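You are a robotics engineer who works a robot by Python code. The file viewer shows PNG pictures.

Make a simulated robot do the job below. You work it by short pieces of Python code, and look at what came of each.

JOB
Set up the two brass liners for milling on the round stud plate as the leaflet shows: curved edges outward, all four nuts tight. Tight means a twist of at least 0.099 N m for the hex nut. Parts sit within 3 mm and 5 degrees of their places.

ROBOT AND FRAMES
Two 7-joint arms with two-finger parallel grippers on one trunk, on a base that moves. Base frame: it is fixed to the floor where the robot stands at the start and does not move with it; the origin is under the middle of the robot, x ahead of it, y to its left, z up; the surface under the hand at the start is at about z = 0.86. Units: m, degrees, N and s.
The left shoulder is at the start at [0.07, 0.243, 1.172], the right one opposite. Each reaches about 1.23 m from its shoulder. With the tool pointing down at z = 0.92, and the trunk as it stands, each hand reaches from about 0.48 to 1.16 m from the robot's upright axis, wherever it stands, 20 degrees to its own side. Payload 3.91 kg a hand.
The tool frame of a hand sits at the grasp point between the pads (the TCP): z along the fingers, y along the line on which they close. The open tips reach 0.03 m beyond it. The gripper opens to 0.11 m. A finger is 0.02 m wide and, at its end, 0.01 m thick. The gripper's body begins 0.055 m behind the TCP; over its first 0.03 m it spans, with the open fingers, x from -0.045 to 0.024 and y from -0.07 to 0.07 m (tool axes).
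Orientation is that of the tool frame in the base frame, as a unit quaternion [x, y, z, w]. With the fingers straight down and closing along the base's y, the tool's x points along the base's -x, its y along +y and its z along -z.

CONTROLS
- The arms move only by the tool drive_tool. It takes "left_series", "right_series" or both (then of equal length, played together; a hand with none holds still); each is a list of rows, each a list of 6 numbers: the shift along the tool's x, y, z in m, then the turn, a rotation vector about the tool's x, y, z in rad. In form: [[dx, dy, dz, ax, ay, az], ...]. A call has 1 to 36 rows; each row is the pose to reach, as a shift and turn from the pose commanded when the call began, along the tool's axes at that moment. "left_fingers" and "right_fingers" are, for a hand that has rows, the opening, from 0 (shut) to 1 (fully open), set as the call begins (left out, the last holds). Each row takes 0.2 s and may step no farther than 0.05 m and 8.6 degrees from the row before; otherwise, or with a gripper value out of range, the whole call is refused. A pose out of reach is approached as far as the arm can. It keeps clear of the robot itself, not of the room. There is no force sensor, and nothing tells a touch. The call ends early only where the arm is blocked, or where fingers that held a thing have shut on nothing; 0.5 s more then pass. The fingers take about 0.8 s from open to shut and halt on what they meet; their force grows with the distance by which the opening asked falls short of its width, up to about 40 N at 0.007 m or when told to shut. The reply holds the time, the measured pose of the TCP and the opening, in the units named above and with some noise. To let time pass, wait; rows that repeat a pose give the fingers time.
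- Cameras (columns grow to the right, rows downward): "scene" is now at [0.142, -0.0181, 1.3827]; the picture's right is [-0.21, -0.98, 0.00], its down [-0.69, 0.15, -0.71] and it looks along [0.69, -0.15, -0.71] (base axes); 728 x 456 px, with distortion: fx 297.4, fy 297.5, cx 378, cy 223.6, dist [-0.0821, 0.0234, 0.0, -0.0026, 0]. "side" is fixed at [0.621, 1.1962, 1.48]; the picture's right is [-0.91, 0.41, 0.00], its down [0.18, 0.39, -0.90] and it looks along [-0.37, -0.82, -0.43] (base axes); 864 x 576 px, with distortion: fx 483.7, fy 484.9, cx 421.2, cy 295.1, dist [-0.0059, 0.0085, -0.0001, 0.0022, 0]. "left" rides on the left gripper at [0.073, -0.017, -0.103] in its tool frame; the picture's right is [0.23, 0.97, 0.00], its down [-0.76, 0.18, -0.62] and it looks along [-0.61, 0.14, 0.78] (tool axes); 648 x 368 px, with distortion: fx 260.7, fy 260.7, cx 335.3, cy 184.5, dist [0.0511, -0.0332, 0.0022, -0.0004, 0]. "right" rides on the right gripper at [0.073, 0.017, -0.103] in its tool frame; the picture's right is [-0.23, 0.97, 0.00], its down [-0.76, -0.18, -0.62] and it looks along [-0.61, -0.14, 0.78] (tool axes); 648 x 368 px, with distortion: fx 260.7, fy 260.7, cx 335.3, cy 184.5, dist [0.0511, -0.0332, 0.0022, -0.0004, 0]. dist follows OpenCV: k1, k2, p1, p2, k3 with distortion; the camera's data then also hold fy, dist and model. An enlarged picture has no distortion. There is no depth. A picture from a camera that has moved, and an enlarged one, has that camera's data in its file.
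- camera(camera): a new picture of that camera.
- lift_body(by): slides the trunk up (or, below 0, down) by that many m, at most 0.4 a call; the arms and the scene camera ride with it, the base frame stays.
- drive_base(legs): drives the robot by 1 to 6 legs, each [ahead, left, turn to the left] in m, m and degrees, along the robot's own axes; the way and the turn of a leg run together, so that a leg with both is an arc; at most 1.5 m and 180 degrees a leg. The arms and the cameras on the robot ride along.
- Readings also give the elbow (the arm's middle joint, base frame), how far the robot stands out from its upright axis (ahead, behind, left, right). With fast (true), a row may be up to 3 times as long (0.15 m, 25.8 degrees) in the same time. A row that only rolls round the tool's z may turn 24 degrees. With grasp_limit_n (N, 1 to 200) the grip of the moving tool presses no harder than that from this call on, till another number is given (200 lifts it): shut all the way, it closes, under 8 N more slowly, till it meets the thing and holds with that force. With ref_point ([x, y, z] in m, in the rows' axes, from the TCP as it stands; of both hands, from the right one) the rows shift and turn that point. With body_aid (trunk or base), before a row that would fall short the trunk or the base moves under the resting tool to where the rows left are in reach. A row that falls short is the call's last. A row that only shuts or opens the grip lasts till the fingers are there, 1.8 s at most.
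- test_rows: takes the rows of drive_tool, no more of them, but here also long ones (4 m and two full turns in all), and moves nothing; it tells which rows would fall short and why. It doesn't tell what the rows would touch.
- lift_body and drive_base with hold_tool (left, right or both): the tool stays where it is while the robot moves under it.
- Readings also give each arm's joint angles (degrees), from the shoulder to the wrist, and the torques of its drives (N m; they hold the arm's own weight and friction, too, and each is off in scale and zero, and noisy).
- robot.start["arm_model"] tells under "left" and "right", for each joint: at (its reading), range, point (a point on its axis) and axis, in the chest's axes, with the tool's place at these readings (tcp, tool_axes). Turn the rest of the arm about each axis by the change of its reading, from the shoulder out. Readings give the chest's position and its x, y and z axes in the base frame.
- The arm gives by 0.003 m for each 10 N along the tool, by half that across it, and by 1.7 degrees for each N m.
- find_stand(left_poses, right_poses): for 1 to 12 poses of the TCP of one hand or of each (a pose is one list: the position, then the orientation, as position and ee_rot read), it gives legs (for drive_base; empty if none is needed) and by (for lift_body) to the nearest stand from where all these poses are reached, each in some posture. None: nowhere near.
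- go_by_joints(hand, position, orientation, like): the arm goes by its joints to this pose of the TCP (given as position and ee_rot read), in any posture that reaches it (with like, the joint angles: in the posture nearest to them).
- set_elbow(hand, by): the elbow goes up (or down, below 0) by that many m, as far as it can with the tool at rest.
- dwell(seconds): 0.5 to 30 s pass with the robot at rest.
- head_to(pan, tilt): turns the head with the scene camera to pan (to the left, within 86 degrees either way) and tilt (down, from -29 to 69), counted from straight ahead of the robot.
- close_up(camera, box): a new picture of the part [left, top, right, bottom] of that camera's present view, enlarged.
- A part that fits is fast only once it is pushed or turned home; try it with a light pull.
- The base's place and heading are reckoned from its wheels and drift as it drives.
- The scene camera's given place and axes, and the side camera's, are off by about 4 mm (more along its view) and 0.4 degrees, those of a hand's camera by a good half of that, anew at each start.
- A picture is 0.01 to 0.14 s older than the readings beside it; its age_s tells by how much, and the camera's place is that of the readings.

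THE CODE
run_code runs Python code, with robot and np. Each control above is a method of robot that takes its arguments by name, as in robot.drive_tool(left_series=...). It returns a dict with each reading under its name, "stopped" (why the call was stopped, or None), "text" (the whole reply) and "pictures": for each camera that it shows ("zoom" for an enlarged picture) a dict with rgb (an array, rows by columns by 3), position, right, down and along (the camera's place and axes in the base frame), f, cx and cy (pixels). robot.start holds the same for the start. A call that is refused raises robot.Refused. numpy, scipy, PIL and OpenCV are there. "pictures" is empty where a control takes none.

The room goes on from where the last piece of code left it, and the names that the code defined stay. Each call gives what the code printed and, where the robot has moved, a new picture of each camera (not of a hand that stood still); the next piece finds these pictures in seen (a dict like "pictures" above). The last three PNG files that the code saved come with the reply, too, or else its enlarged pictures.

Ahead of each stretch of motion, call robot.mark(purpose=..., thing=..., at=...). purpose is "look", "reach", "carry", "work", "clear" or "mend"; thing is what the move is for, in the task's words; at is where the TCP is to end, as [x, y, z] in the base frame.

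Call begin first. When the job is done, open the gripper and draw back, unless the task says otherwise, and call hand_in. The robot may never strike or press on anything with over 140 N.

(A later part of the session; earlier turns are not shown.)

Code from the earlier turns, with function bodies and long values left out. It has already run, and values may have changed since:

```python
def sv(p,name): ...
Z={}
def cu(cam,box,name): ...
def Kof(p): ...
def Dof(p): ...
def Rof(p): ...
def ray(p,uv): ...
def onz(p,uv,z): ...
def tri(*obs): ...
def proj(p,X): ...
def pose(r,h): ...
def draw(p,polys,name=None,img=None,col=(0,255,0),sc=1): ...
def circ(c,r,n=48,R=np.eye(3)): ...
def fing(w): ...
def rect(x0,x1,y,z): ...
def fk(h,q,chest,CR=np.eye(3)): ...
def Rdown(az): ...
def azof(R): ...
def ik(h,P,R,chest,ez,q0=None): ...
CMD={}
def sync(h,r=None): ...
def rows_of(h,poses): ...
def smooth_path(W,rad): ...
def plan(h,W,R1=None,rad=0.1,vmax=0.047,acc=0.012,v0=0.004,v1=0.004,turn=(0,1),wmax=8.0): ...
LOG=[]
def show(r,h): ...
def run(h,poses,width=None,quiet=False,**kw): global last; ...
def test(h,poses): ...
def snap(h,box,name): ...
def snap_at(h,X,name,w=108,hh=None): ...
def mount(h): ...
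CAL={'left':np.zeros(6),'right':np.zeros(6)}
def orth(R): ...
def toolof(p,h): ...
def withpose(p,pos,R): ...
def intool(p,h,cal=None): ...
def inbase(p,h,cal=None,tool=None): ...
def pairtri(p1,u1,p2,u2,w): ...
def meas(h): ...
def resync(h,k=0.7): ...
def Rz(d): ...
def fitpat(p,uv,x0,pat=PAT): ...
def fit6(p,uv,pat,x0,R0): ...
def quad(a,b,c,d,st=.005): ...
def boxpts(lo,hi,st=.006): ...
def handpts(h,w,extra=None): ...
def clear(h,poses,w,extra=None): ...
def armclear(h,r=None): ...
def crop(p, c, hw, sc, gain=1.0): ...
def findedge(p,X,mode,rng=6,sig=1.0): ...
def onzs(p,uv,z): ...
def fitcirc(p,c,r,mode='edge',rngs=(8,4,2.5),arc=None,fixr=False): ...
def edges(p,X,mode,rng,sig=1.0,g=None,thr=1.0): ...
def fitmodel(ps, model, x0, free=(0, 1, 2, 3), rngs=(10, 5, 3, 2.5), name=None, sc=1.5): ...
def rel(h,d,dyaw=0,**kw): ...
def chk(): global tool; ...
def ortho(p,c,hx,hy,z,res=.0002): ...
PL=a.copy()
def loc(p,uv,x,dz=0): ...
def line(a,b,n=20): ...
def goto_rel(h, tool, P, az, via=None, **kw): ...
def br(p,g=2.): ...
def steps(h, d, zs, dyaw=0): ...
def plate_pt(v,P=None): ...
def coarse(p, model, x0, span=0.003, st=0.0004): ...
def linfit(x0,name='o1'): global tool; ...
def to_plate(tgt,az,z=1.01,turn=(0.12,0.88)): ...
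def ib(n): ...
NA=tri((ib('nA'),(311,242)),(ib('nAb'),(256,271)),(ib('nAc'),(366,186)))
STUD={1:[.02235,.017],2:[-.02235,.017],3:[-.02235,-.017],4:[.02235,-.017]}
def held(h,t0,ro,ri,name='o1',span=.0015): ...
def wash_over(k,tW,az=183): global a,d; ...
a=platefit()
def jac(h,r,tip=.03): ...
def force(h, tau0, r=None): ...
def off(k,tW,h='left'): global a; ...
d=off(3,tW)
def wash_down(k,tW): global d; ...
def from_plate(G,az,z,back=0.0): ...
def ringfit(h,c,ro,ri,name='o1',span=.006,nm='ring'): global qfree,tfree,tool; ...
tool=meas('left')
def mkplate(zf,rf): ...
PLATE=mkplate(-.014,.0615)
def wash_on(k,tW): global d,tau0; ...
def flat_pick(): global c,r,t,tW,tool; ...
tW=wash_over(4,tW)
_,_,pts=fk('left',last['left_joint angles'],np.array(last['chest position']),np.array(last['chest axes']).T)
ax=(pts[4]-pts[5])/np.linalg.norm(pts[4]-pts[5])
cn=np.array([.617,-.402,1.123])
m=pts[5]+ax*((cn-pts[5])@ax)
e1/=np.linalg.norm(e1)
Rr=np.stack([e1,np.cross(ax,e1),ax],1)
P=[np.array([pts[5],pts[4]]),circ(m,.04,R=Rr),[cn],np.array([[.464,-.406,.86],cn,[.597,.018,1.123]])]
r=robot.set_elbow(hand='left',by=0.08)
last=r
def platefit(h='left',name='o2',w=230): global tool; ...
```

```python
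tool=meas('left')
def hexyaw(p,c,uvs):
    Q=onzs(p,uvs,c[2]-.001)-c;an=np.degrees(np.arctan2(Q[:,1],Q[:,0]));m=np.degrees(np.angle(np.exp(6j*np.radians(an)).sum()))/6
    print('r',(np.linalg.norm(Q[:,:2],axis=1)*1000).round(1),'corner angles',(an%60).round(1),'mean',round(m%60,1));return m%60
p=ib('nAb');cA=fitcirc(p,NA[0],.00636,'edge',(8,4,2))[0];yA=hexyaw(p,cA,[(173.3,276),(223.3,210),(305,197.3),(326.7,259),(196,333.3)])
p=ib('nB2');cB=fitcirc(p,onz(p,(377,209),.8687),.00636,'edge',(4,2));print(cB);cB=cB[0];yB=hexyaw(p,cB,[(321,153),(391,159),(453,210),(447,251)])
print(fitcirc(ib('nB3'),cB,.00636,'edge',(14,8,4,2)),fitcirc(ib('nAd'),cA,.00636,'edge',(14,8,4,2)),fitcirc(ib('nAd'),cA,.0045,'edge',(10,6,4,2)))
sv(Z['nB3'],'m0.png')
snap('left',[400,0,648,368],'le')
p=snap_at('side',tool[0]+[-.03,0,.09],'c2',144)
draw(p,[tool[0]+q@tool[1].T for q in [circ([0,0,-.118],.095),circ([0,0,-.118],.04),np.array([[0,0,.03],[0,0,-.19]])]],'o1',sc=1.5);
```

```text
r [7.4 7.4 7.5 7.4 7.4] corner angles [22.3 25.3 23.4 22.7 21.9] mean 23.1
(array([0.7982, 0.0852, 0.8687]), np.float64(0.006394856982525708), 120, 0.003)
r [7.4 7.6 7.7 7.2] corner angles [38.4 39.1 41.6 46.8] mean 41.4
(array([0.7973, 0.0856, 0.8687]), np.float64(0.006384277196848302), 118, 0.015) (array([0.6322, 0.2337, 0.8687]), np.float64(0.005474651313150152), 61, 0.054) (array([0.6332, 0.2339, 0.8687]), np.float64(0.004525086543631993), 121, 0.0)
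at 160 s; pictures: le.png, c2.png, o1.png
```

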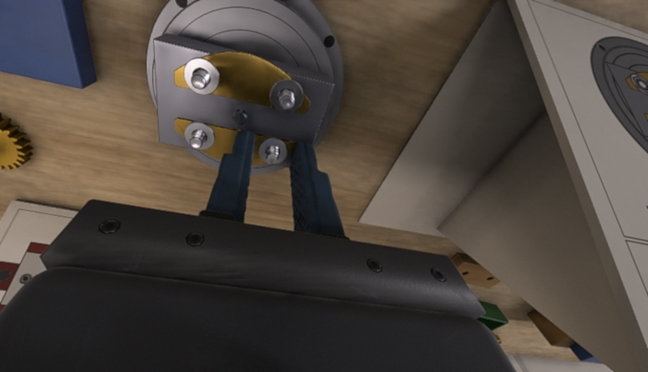

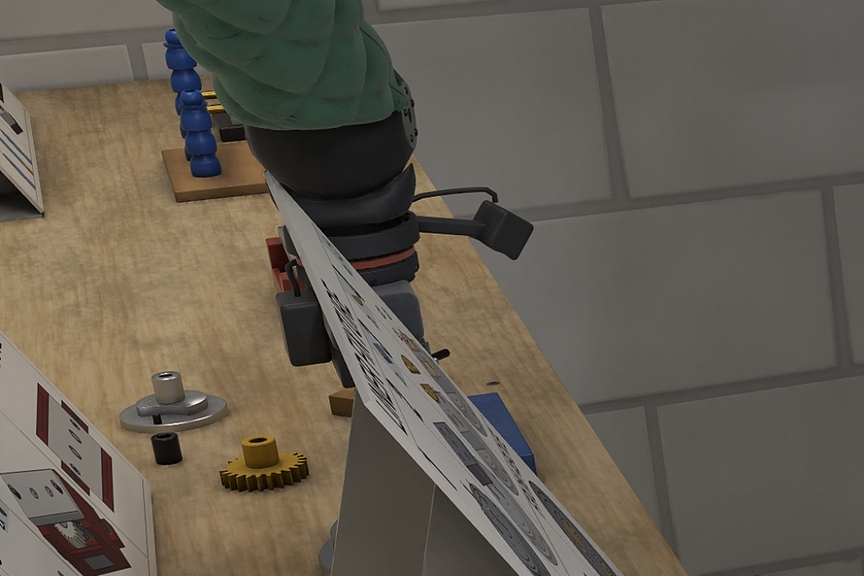

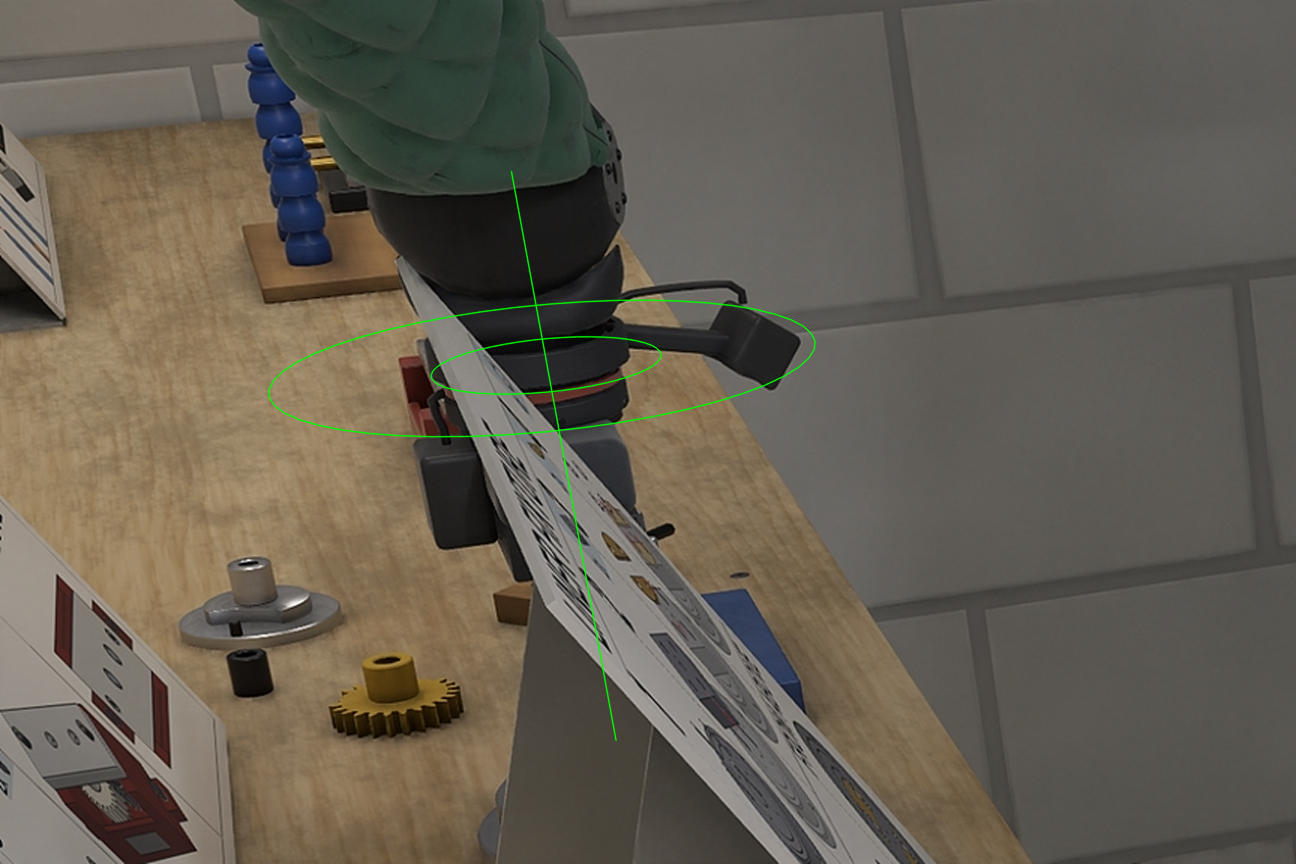

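```python
p=inbase(Z['le'],'left',tool=tool)
e=onzs(p,[(358,220),(497,0)],.864);print(e)
n=np.cross(e[0]-e[1],[0,0,1]);n/=np.linalg.norm(n)
for u in[(507,0),(560,155),(633,371),(514,0),(624,240)]:
    o,dd=ray(p,u);print(u,o+dd*((e[0]-o)@n)/(dd@n))
print('studs to edge plane',[round(abs((plate_pt(STUD[k]+[0])-e[0])@n)*1000,1) for k in STUD])
# tool x along a corner direction puts the pads on flats
G=np.array([.6327,.2335,.8687]);azA=203.1
robot.mark(purpose='reach',thing='first nut',at=(G+[0,0,.024]).tolist())
resync('left',.6)
T=from_plate(G,azA,.915);print(len(T),clear('left',T,.025))
r=run('left',T);print(armclear('left'));tau0=np.array(r['left_joint torques'])
c,t=ringfit('left',G,.00637,.00452)
```

```text
[[ 0.6503 -0.4029  0.864 ]
 [ 0.4689 -0.4106  0.864 ]]
(507, 0) [ 0.4686 -0.4106  0.8716]
(560, 155) [ 0.5176 -0.4085  0.955 ]
(633, 371) [ 0.5548 -0.407   1.018 ]
(514, 0) [ 0.4685 -0.4106  0.8766]
(624, 240) [ 0.5287 -0.4081  0.9897]
studs to edge plane [np.float64(106.8), np.float64(151.5), np.float64(151.2), np.float64(106.5)]
32 {'leaf': (47, [0.575, -0.513, 0.968]), 'geneva': (86, [0.633, 0.234, 0.915])}
left t 167.6 p [0.6327 0.2318 0.9156] err mm [ 0.  -1.7  0.6] rot err [-0.07 -0.25  0.08] az 203.2 w 0.0247 stop None
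   q [83.4, 73.0, -120.9, 96.0, 82.8, -52.7, 48.7] tau [32.29, 7.65, 13.12, 1.27, 0.05, -0.08, 0.2] elbow [0.2475, 0.3687, 1.4139] chest z 1.4533
{'leaf': 219, 'red': 573, 'geneva': 222, 'wall': 284, 'blue': 930, 'switch': 259}
ring [0.6331 0.2327 0.8687] (161, 0.24) in tool [-0.0001  0.0007  0.0463] | free z [0.0002 0.0007 0.0457] (161, 0.15)
at 168 s; pictures: scene, right, left, side, ring.png, o1.png
```

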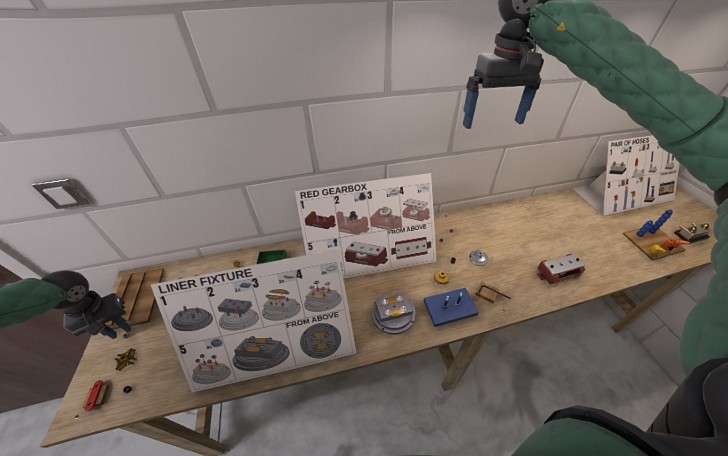

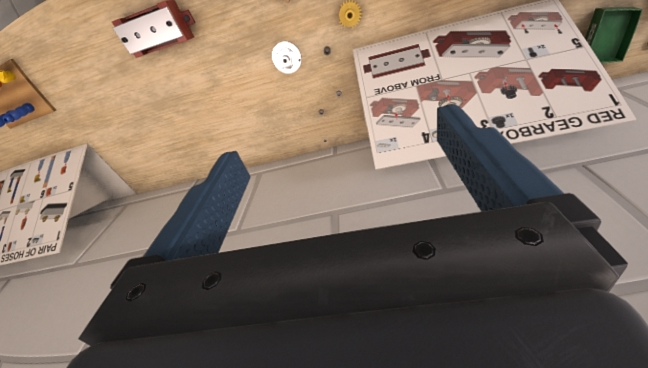

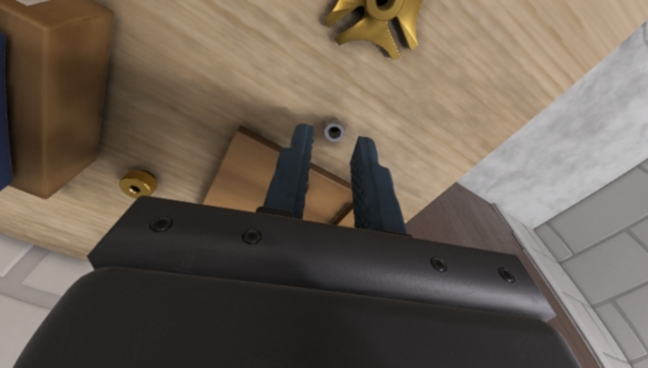

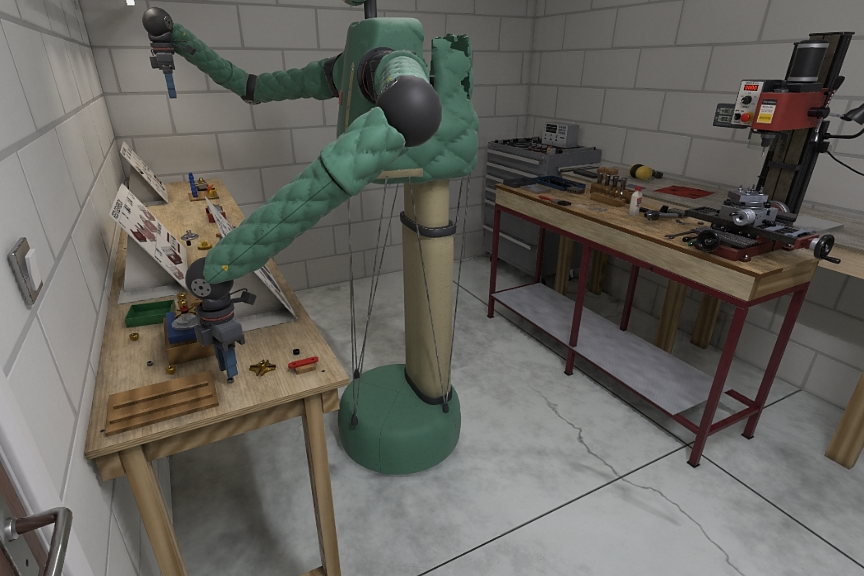

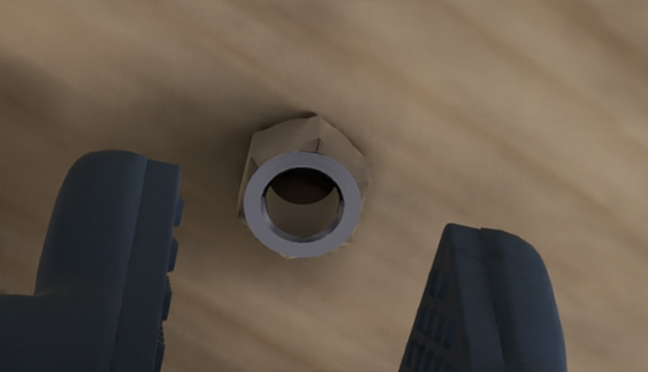

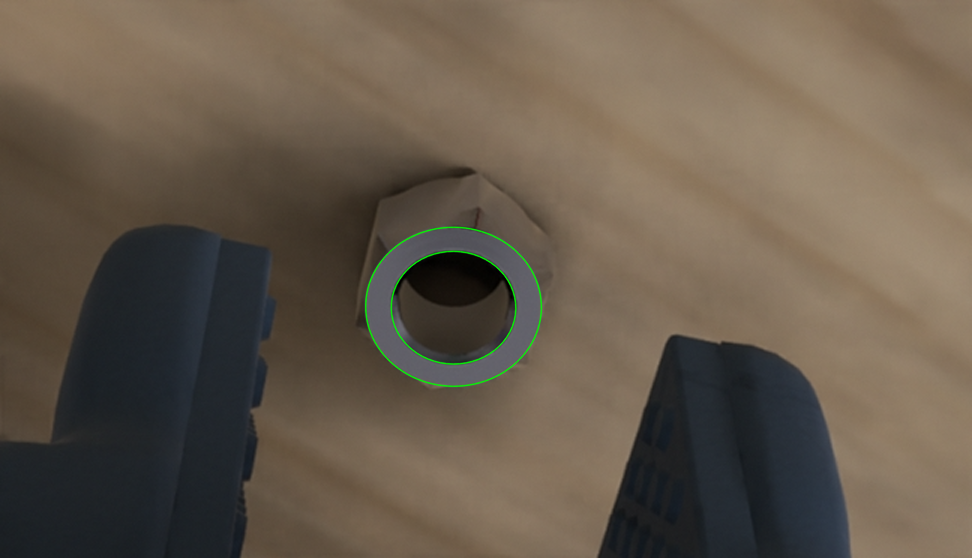

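```python
hexyaw(inbase(Z['ring'],'left',tool=tool),c,[(320,139),(238,216),(289,259),(350,243),(368,180)])
NRO,NRI=.00637,.00452
def nut_pick(h,dyaw=0):
    global c,t,tN,tool,r
    tt=(tfree+t)/2
    r=run(h,steps(h,tool[1]@(tt-[0,0,.0245]),(.3,.62,.88,1),dyaw),width=.021)
    c,t=ringfit(h,c,NRO,NRI,span=.003);F=force(h,tau0);print('F',F)
    assert .0225<tfree[2]<.0262 and abs(t[1])<.0025 and abs(t[0])<.002 and F[2]<9
    r=run(h,[CMD[h]],width=0);tool=meas(h)
    tN=held(h,np.array([tfree[0],-.0002,tfree[2]]),NRO,NRI,name='o3')
nut_pick('left')
```

```text
r [7.5 7.3 7.3 7.4 7.6] corner angles [21.4 21.  24.8 22.4 25.7] mean 23.1
left t 168.8 p [0.632 0.234 0.893] err mm [-0.5 -0.1 -0.5] rot err [-0.2  -0.16  0.08] az 203.2 w 0.0203 stop None
   q [81.3, 71.8, -120.8, 94.3, 82.9, -50.8, 48.4] tau [32.24, 8.72, 12.91, 1.08, 0.1, 0.12, 0.15] elbow [0.2585, 0.3646, 1.4073] chest z 1.4533
ring [0.6321 0.2332 0.8687] (161, 0.18) in tool [ 0.0003 -0.001   0.0247] | free z [ 0.0005 -0.001   0.0243] (161, 0.15)
F [-0.6693  0.2118  1.0243]
left t 169.3 p [0.6319 0.2337 0.8929] err mm [-0.6 -0.4 -0.6] rot err [ 0.25 -0.07  0.22] az 203.3 w 0.012 stop None
   q [81.4, 71.7, -120.9, 94.5, 82.3, -51.0, 49.0] tau [33.08, 9.0, 13.1, 1.51, -0.01, -0.02, 0.13] elbow [0.2579, 0.364, 1.4056] chest z 1.4533
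held [ 0.0003 -0.0003  0.0243] (139, 0.23)
at 169 s; pictures: scene, left, side, o1.png, ring.png, o3.png
```

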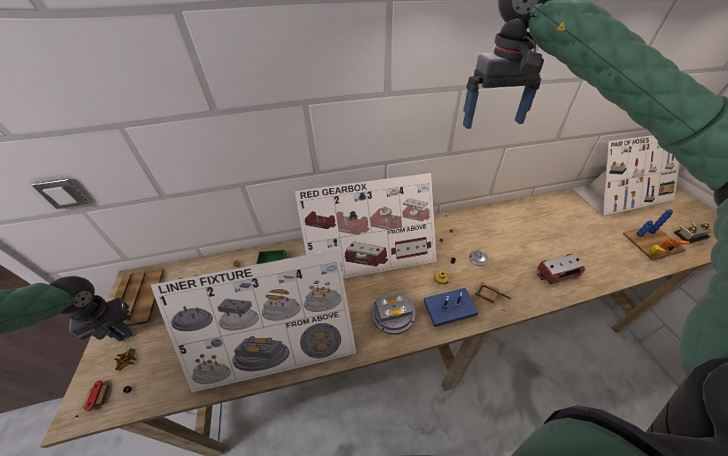

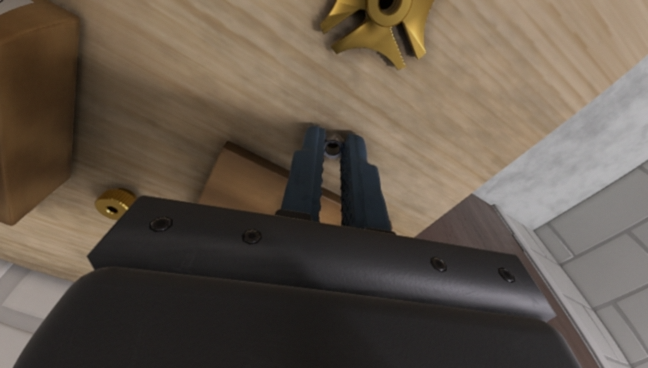

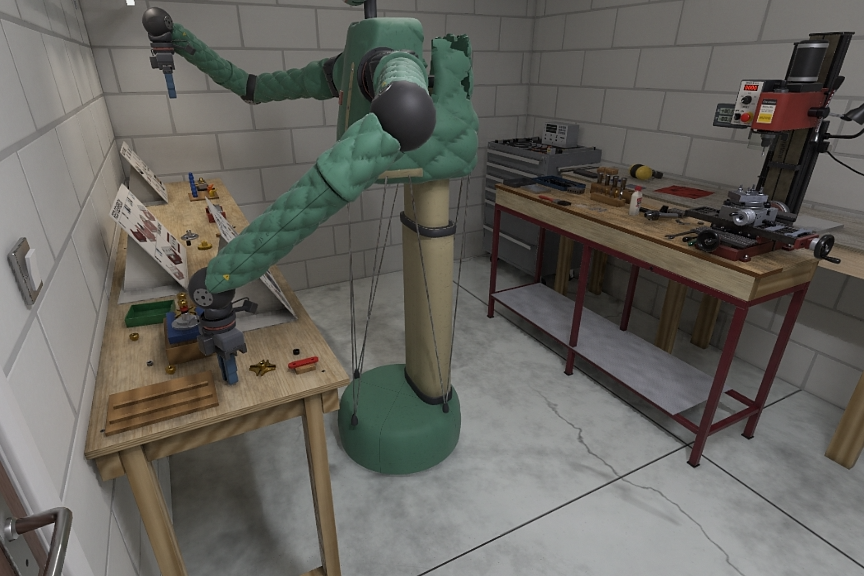

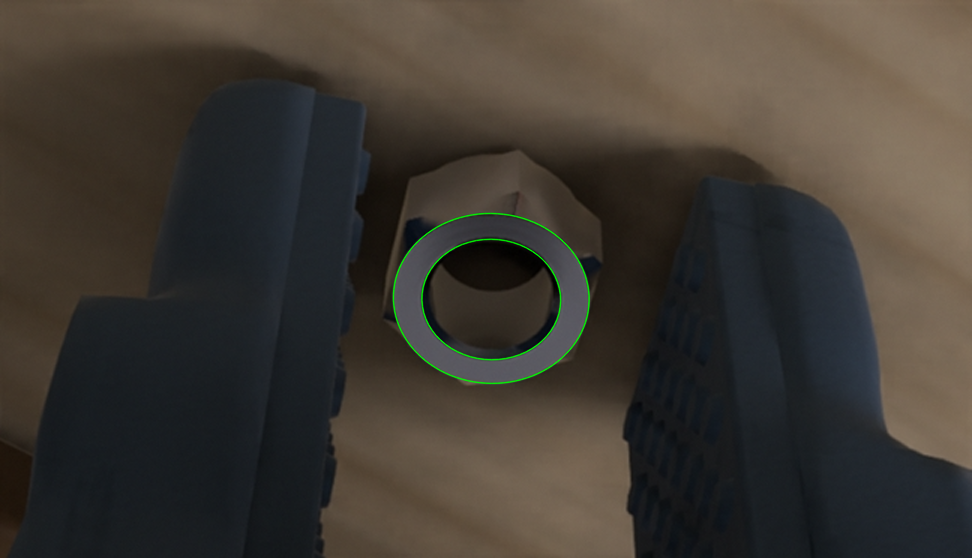

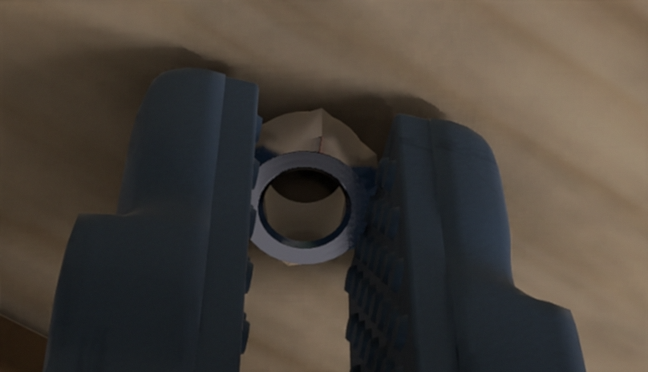

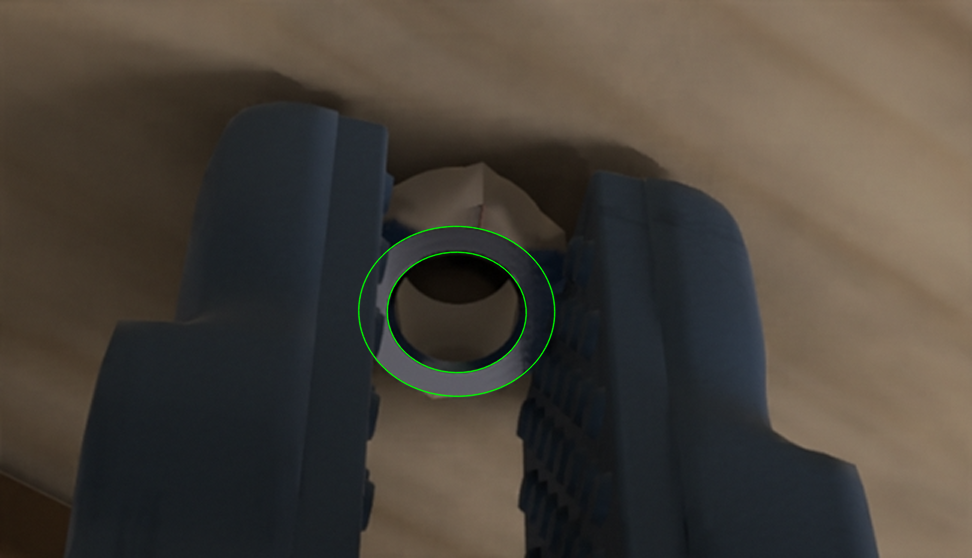

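```python
CAL['left'][1]=.00055;tN[1]+=.00025;PL[:4]=[.5596,-.5358,.8822,93.0]
def hits(o,X,lo,hi):
    d=X-o;d=np.where(abs(d)<1e-9,1e-9,d);t1=(np.array(lo)-o)/d;t2=(np.array(hi)-o)/d
    tn=np.minimum(t1,t2).max(1);tf=np.maximum(t1,t2).min(1);return (tn<tf)&(tn<.999)&(tf>0)
def visible_plate(h,tool,w):
    cam=mount(h)[0]+CAL[h][:3];ob=tool[0]+tool[1]@cam;op=(ob-PL[:3])@Rz(PL[3]);out=[]
    for X,mode in PLATE:
        Xb=X@Rz(PL[3]).T+PL[:3];Xt=(Xb-tool[0])@tool[1]
        hid=hits(op,X,[-.0485,-.030,-.001],[.0485,.030,.021])|hits(op,X,[-.03,-.034,.019],[.03,.034,.023])|hits(op,X,[-.031,-.026,.02],[.031,.026,.034])
        for s in(-1,1):
            lo,hi=sorted([s*(w/2-.002),s*(w/2+.012)]);hid|=hits(cam,Xt,[-.012,lo,-.06],[.012,hi,.032])
            lo,hi=sorted([s*(w/2-.002),s*(w/2+.018)]);hid|=hits(cam,Xt,[-.012,lo,-.06],[.012,hi,.008])
        hid|=hits(cam,Xt,[-.03,-.065,-.1],[.026,.065,-.054])
        if X[0,2]<0:
            Q=X+(op-X)*((0-X[:,2])/(op[2]-X[:,2]))[:,None];hid|=np.linalg.norm(Q[:,:2],axis=1)<.058
        i=np.where(~hid)[0]
        for seg in np.split(i,np.where(np.diff(i)>1)[0]+1):
            if len(seg)>3: out.append((X[seg],mode))
    return out
def platefit(h='left',name='o2',rngs=(12,7,4,2.5),quiet=False):
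    global tool,PLP
    tool=meas(h);M=visible_plate(h,tool,last[h+'_width'])
    full=inbase(robot.camera(camera=h)['pictures'][h],h,tool=tool)
    uv=proj(full,np.vstack([X for X,_ in M])@Rz(PL[3]).T+PL[:3]);lo=np.clip(uv.min(0)-8,0,[648,368]);hi=np.clip(uv.max(0)+8,0,[648,368])
    p=snap(h,[int(lo[0]),int(lo[1]),int(hi[0]),int(hi[1])],'pl');p['meas']=tool;PLP=(p,M)
    a,q=fitmodel(inbase(p,h,tool=tool),M,PL,rngs=rngs,name=name)
    if not quiet:print('plate',a[:4],q)
    assert q[1]<.45 and q[0]>40;return a
def nut_over(h,k,tN,az,T=None):
    global a,d,tau0
    robot.mark(purpose='carry',thing='nut',at=plate_pt(STUD[k]+[.032+.030]).tolist())
    tgt=plate_pt(STUD[k]+[.032+.007+.0067])-Rdown(az)@tN
    p0=CMD[h][0]
    if h=='left':
        W=[p0+[0,0,.04],[min(p0[0]-.01,.76),p0[1]-.01,1.225],[tgt[0]-.005,min(-.545,tgt[1]-.005),1.225],tgt+[0,0,.05],tgt]
        T=plan('left',W,Rdown(az),rad=[.03,.2 if p0[1]>.15 else .15,.13,.04],turn=(.15,.88),acc=.012,v1=.002)
    else: T=T(tgt)
    cl=clear(h,T,.013);print(len(T),cl,test(h,T));assert min(v[0] for v in cl.values())>6
    r=run(h,T);print(armclear(h));tau0=np.array(r[h+'_joint torques'])
    a=platefit(h);t=held(h,tN,NRO,NRI)
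    d=plate_pt(STUD[k]+[.032],a)-(tool[0]+tool[1]@(t+[0,0,.0067]));print('offset',d)
    draw(inbase(Z['ring'],h,tool=tool),[circ(plate_pt(STUD[k]+[z],a),rr) for z,rr in[(.032,.003),(.0243,.0039)]]+[circ(tool[0]+tool[1]@t,rr) for rr in(NRO,NRI)],'o1',sc=1.5)
    return t
resync('left',.6)
tN=nut_over('left',2,tN,228)
```

```text
32 {'leaf': (72, [0.602, 0.034, 1.225]), 'geneva': (75, [0.632, 0.234, 0.896]), 'blue': (93, [0.544, -0.559, 0.952])} every row is in reach
left t 176.7 p [ 0.5418 -0.5587  0.9529] err mm [-2.2  0.   0.7] rot err [-0.05  0.1  -0.46] az 227.5 w 0.012 stop None
   q [82.0, 7.0, -116.1, 105.5, 73.3, -66.4, 151.1] tau [48.58, 0.85, 14.86, 4.49, 0.06, 0.1, 0.26] elbow [0.5999, -0.1027, 1.3567] chest z 1.4486
{'leaf': 101, 'red': 299, 'geneva': 373, 'wall': 291, 'blue': 242, 'switch': 472}
plate [ 0.5594 -0.5357  0.8815 92.9442] (194, 0.07)
held [ 0.0002 -0.      0.0243] (126, 0.36)
offset [ 0.0008 -0.0009 -0.009 ]
at 177 s; pictures: scene, left, side, o2.png, ring.png, o1.png
```

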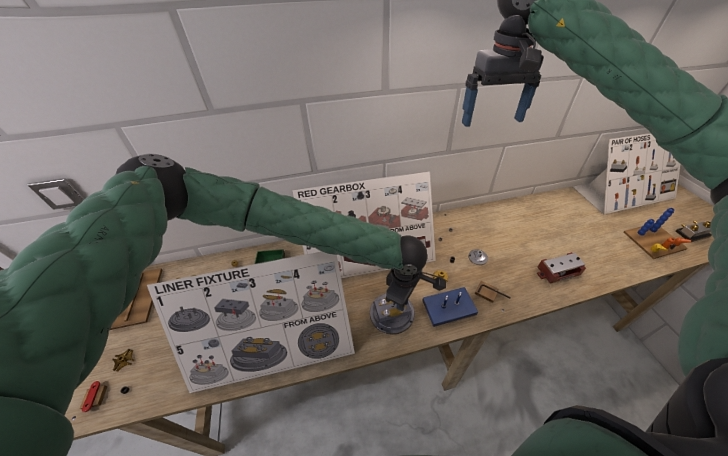

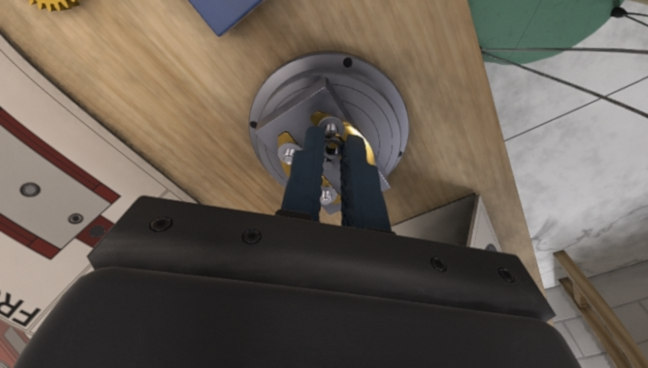

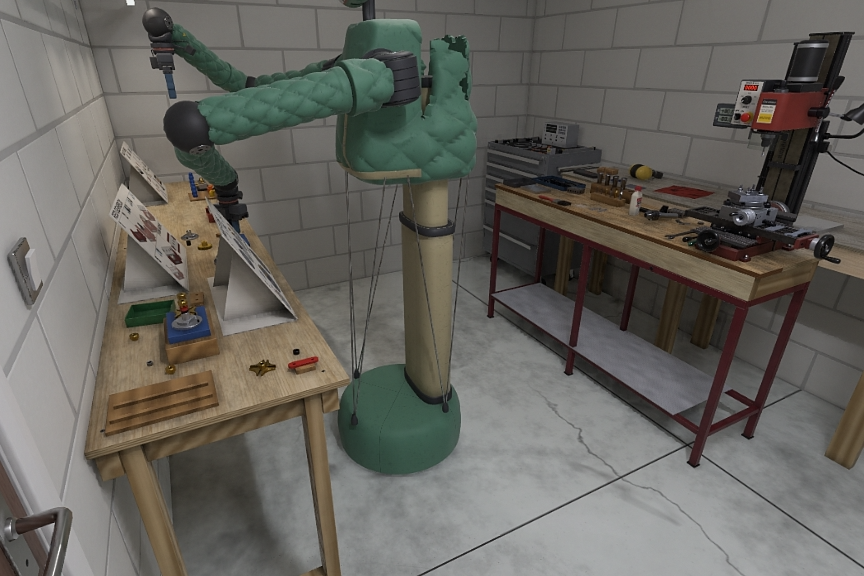

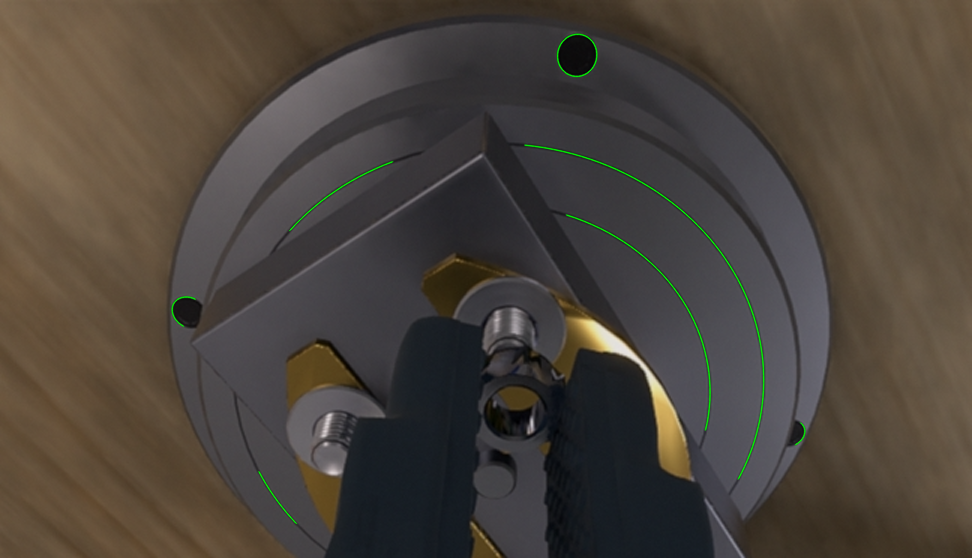

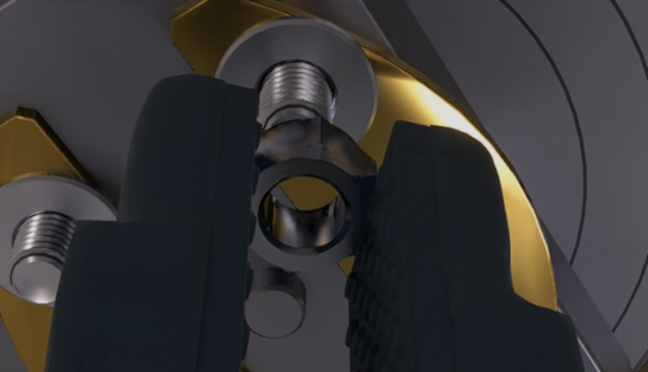

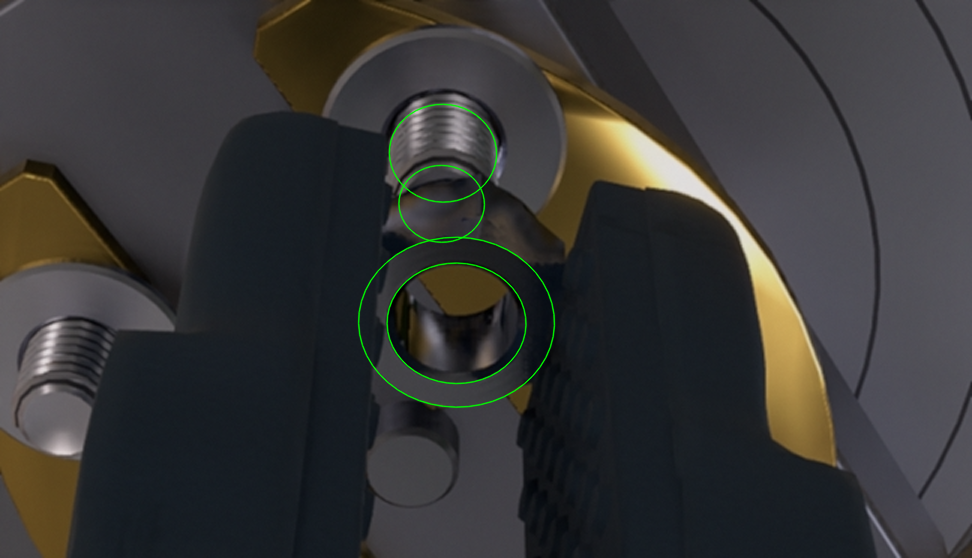

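```python
def noff(h,k,tN=None):
    global a
    tN=globals()['tN'] if tN is None else tN
    a=platefit(h,quiet=True);d=plate_pt(STUD[k]+[.032],a)-(tool[0]+tool[1]@(tN+[0,0,.0067]))
    print('t %.1f'%last['time'],'stud-nut mm',(d*1000).round(2),'F',force(h,tau0).round(1),'tau7',last[h+'_joint torques'][6],'w',last[h+'_width'],'az %.1f'%azof(tool[1]),'q7',last[h+'_joint angles'][6],'plate',a[:4],'elbow z',last[h+'_elbow'][2]);return d
def nut_set(h,k,depth=.0028):
    global d
    p,R=CMD[h];dz=d[2]+.0012
    run(h,[(p+np.r_[d[:2]*.8,dz*.4],R),(p+np.r_[d[:2],dz*.8],R),(p+np.r_[d[:2],dz],R)],quiet=True)
    d=noff(h,k);assert np.linalg.norm(d[:2])<.0014
    p,R=CMD[h]
    run(h,[(p+np.r_[d[:2]*.8,z],R) for z in(-.0003,d[2]-.001,d[2]-depth)],quiet=True);d=noff(h,k)
nut_set('left',2)
held('left',tN,NRO,NRI);
```

```text
t 177.5 stud-nut mm [ 0.62  0.47 -1.1 ] F [-0.  -0.1  0.1] tau7 0.16 w 0.012 az 227.6 q7 151.0 plate [ 0.5593 -0.5363  0.8827 92.9361] elbow z 1.3545
t 178.2 stud-nut mm [ 0.29  0.34 -0.32] F [ 1.  -0.5  6.9] tau7 0.12 w 0.012 az 227.6 q7 150.9 plate [ 0.5602 -0.5359  0.8826 92.9163] elbow z 1.3514
held [ 0.0002 -0.0001  0.0243] (137, 0.33)
at 178 s; pictures: scene, left, side, o2.png, ring.png, o1.png
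```

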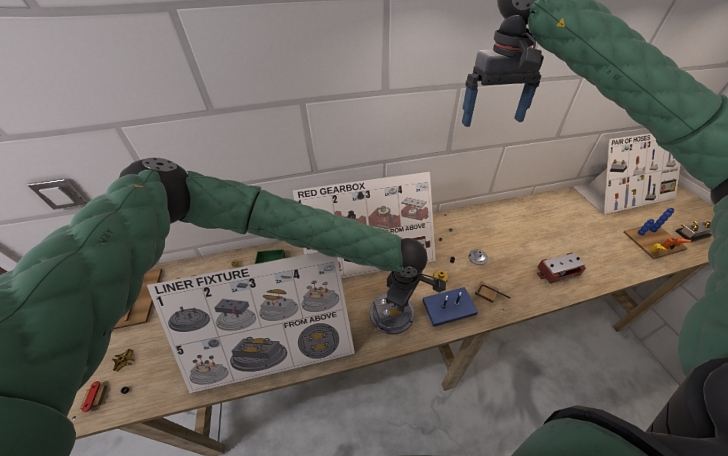

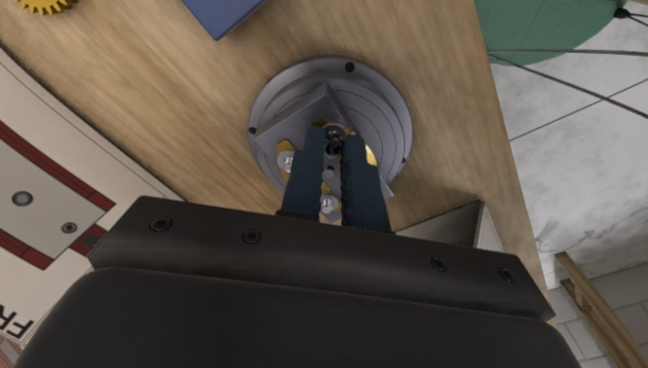

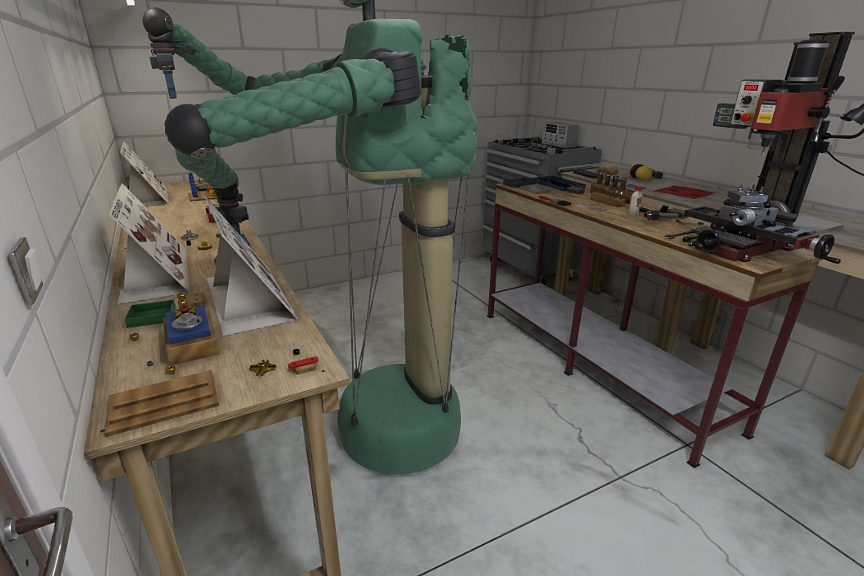

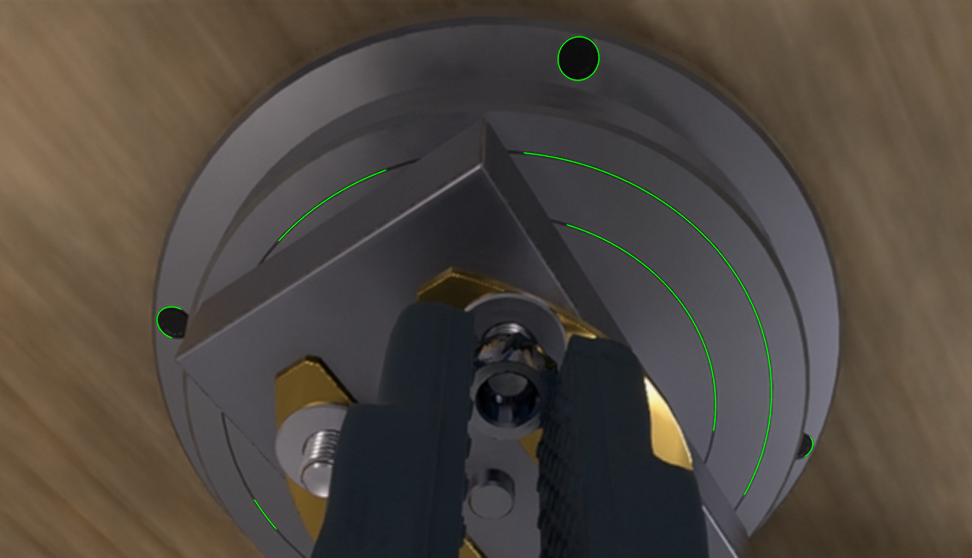

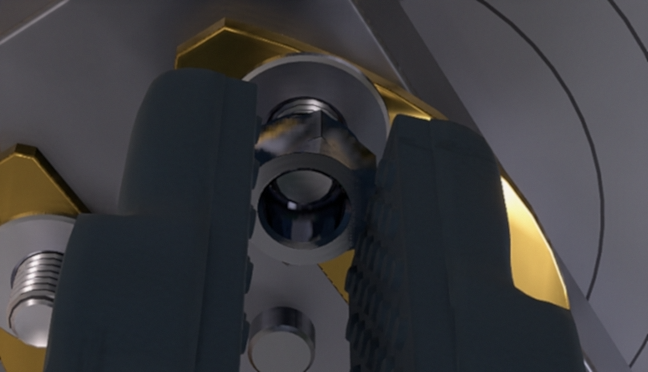

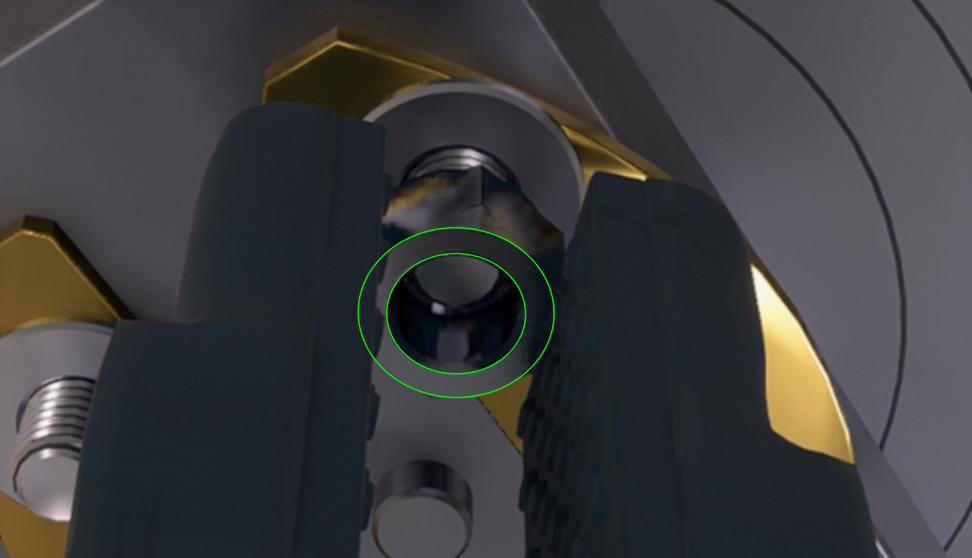

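```python
def roll(h,deg,d=(0,0,0),width=None,prof=None,step=23.5,**kw):
    # roll about the tool's z (clockwise from above for deg>0), with a shift d (base axes) spread along the way
    global last
    if prof is None:
        n=int(np.ceil(abs(deg)/step+.6));w=np.ones(n)
        if n>2:w[0]=w[-1]=.7
        prof=np.cumsum(w)/w.sum()*deg
    p,R=CMD[h];dt=R.T@np.array(d,float)
    rows=[list(map(float,np.r_[dt*a/deg,0,0,np.radians(a)])) for a in prof]
    arg={h+'_series':rows}
    if width is not None:arg[h+'_fingers']=width/.11
    r=robot.drive_tool(**arg,**kw);last=r;LOG.append({k:v for k,v in r.items() if k!='pictures'})
    CMD[h]=(p+np.array(d,float),R@Rz(deg))
    if r['stopped']:
        print(r['text']);sync(h);raise RuntimeError('stopped')
    return r
robot.mark(purpose='work',thing='first nut',at=plate_pt(STUD[2]+[.0243+.031]).tolist())
prof=np.r_[8,20,36,np.linspace(56,286,11),300]
print(robot.test_rows(left_series=[[0,0,0,0,0,float(np.radians(x))] for x in prof])['text'])
p,R=CMD['left'];print(clear('left',[(p,R@Rz(x)) for x in prof],.013))
r=roll('left',300,d=(.0002,.0002,-.0004),prof=prof);show(r,'left')
d=noff('left',2);held('left',tN,NRO,NRI);
```

```text
every row is in reach
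{'leaf': (51, [0.545, -0.559, 0.941]), 'blue': (76, [0.545, -0.559, 0.941])}
left t 181.7 p [ 0.5438 -0.5589  0.9442] err mm [-1.7  0.2  4. ] rot err [-0.07 -0.09 -0.02] az 288.0 w 0.012 stop None
   q [95.3, -2.9, -131.6, 104.6, 83.1, -48.2, -144.2] tau [43.18, 3.79, 8.55, 1.63, 0.26, 0.05, 0.2] elbow [0.6073, -0.1921, 1.4764] chest z 1.4503
t 181.7 stud-nut mm [-0.07  0.32  0.98] F [-0.9 -0.5 14.2] tau7 0.2 w 0.012 az 288.0 q7 -144.2 plate [ 0.56   -0.5356  0.8817 92.9708] elbow z 1.4764
held [ 0.0001 -0.      0.0243] (138, 0.37)
at 182 s; pictures: scene, left, side, o2.png, ring.png, o1.png
```

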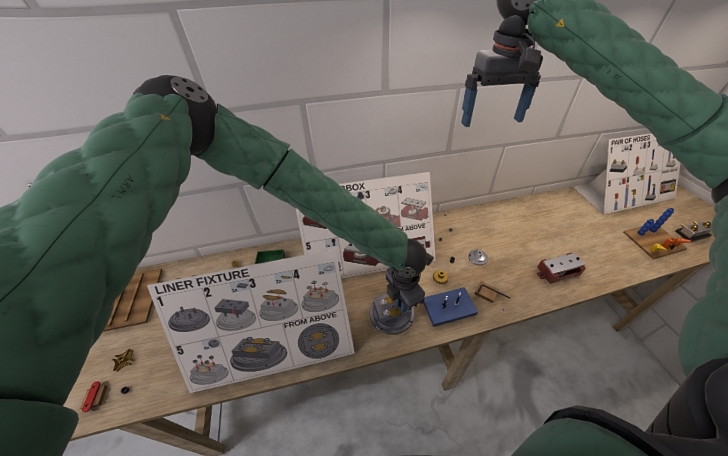

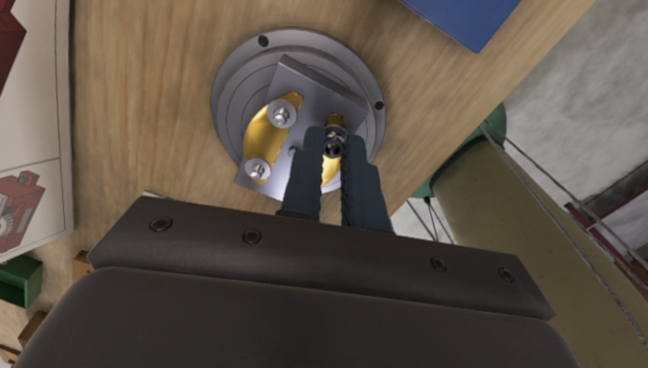

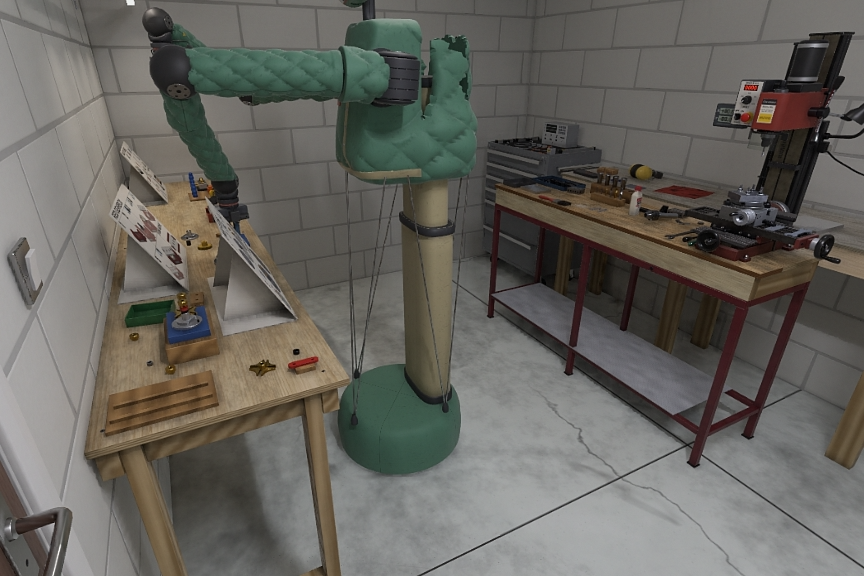

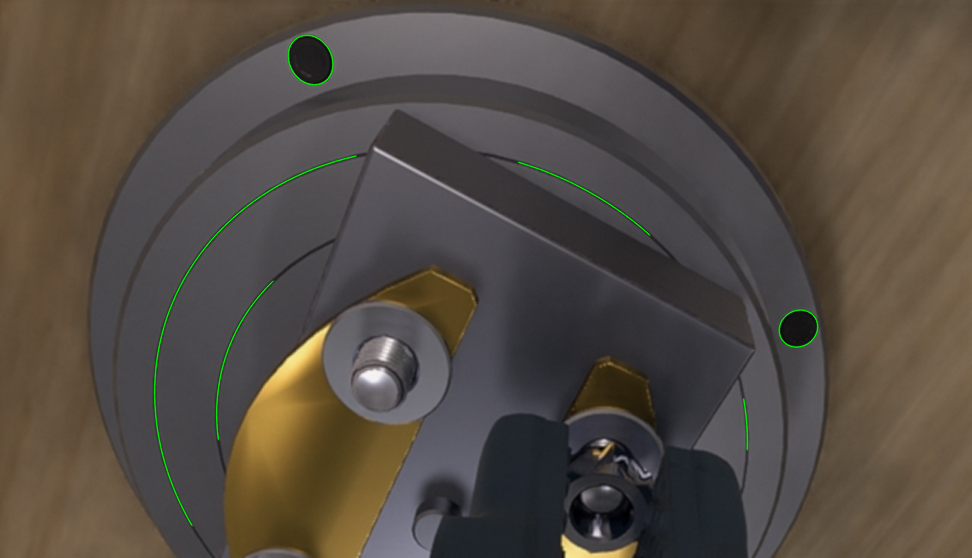

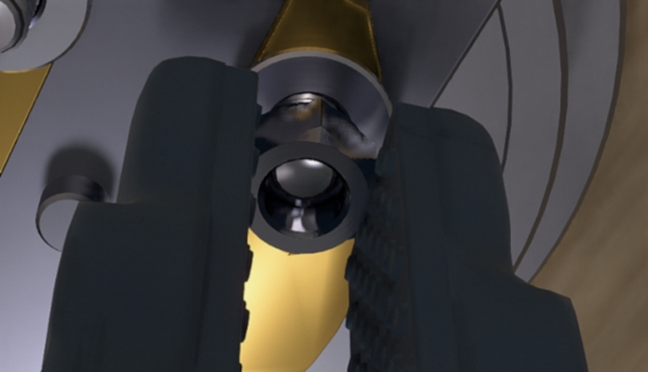

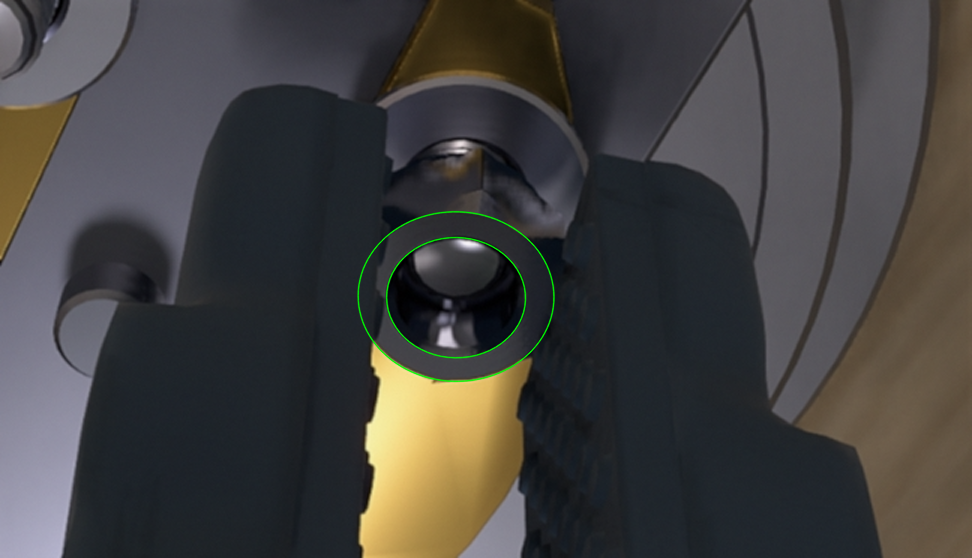

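```python
p,R=CMD['left']
r=run('left',[(p+[0,0,.003],R),(p+[0,0,.0048],R)]);d=noff('left',2)
```

```text
left t 182.3 p [ 0.5438 -0.5589  0.9443] err mm [-1.7  0.2 -0.7] rot err [-0.16 -0.03 -0.18] az 287.8 w 0.012 stop None
   q [95.3, -2.7, -131.5, 104.9, 83.0, -48.2, -144.2] tau [52.42, 6.34, 13.28, 2.75, 0.38, -0.65, 0.13] elbow [0.6076, -0.186, 1.4771] chest z 1.4498
t 182.3 stud-nut mm [-0.08  0.32  0.92] F [-0.9 -4.  -4.1] tau7 0.13 w 0.012 az 287.9 q7 -144.2 plate [ 0.56   -0.5356  0.8818 92.9851] elbow z 1.4771
at 182 s; pictures: scene, side, pl.png, o2.png
```

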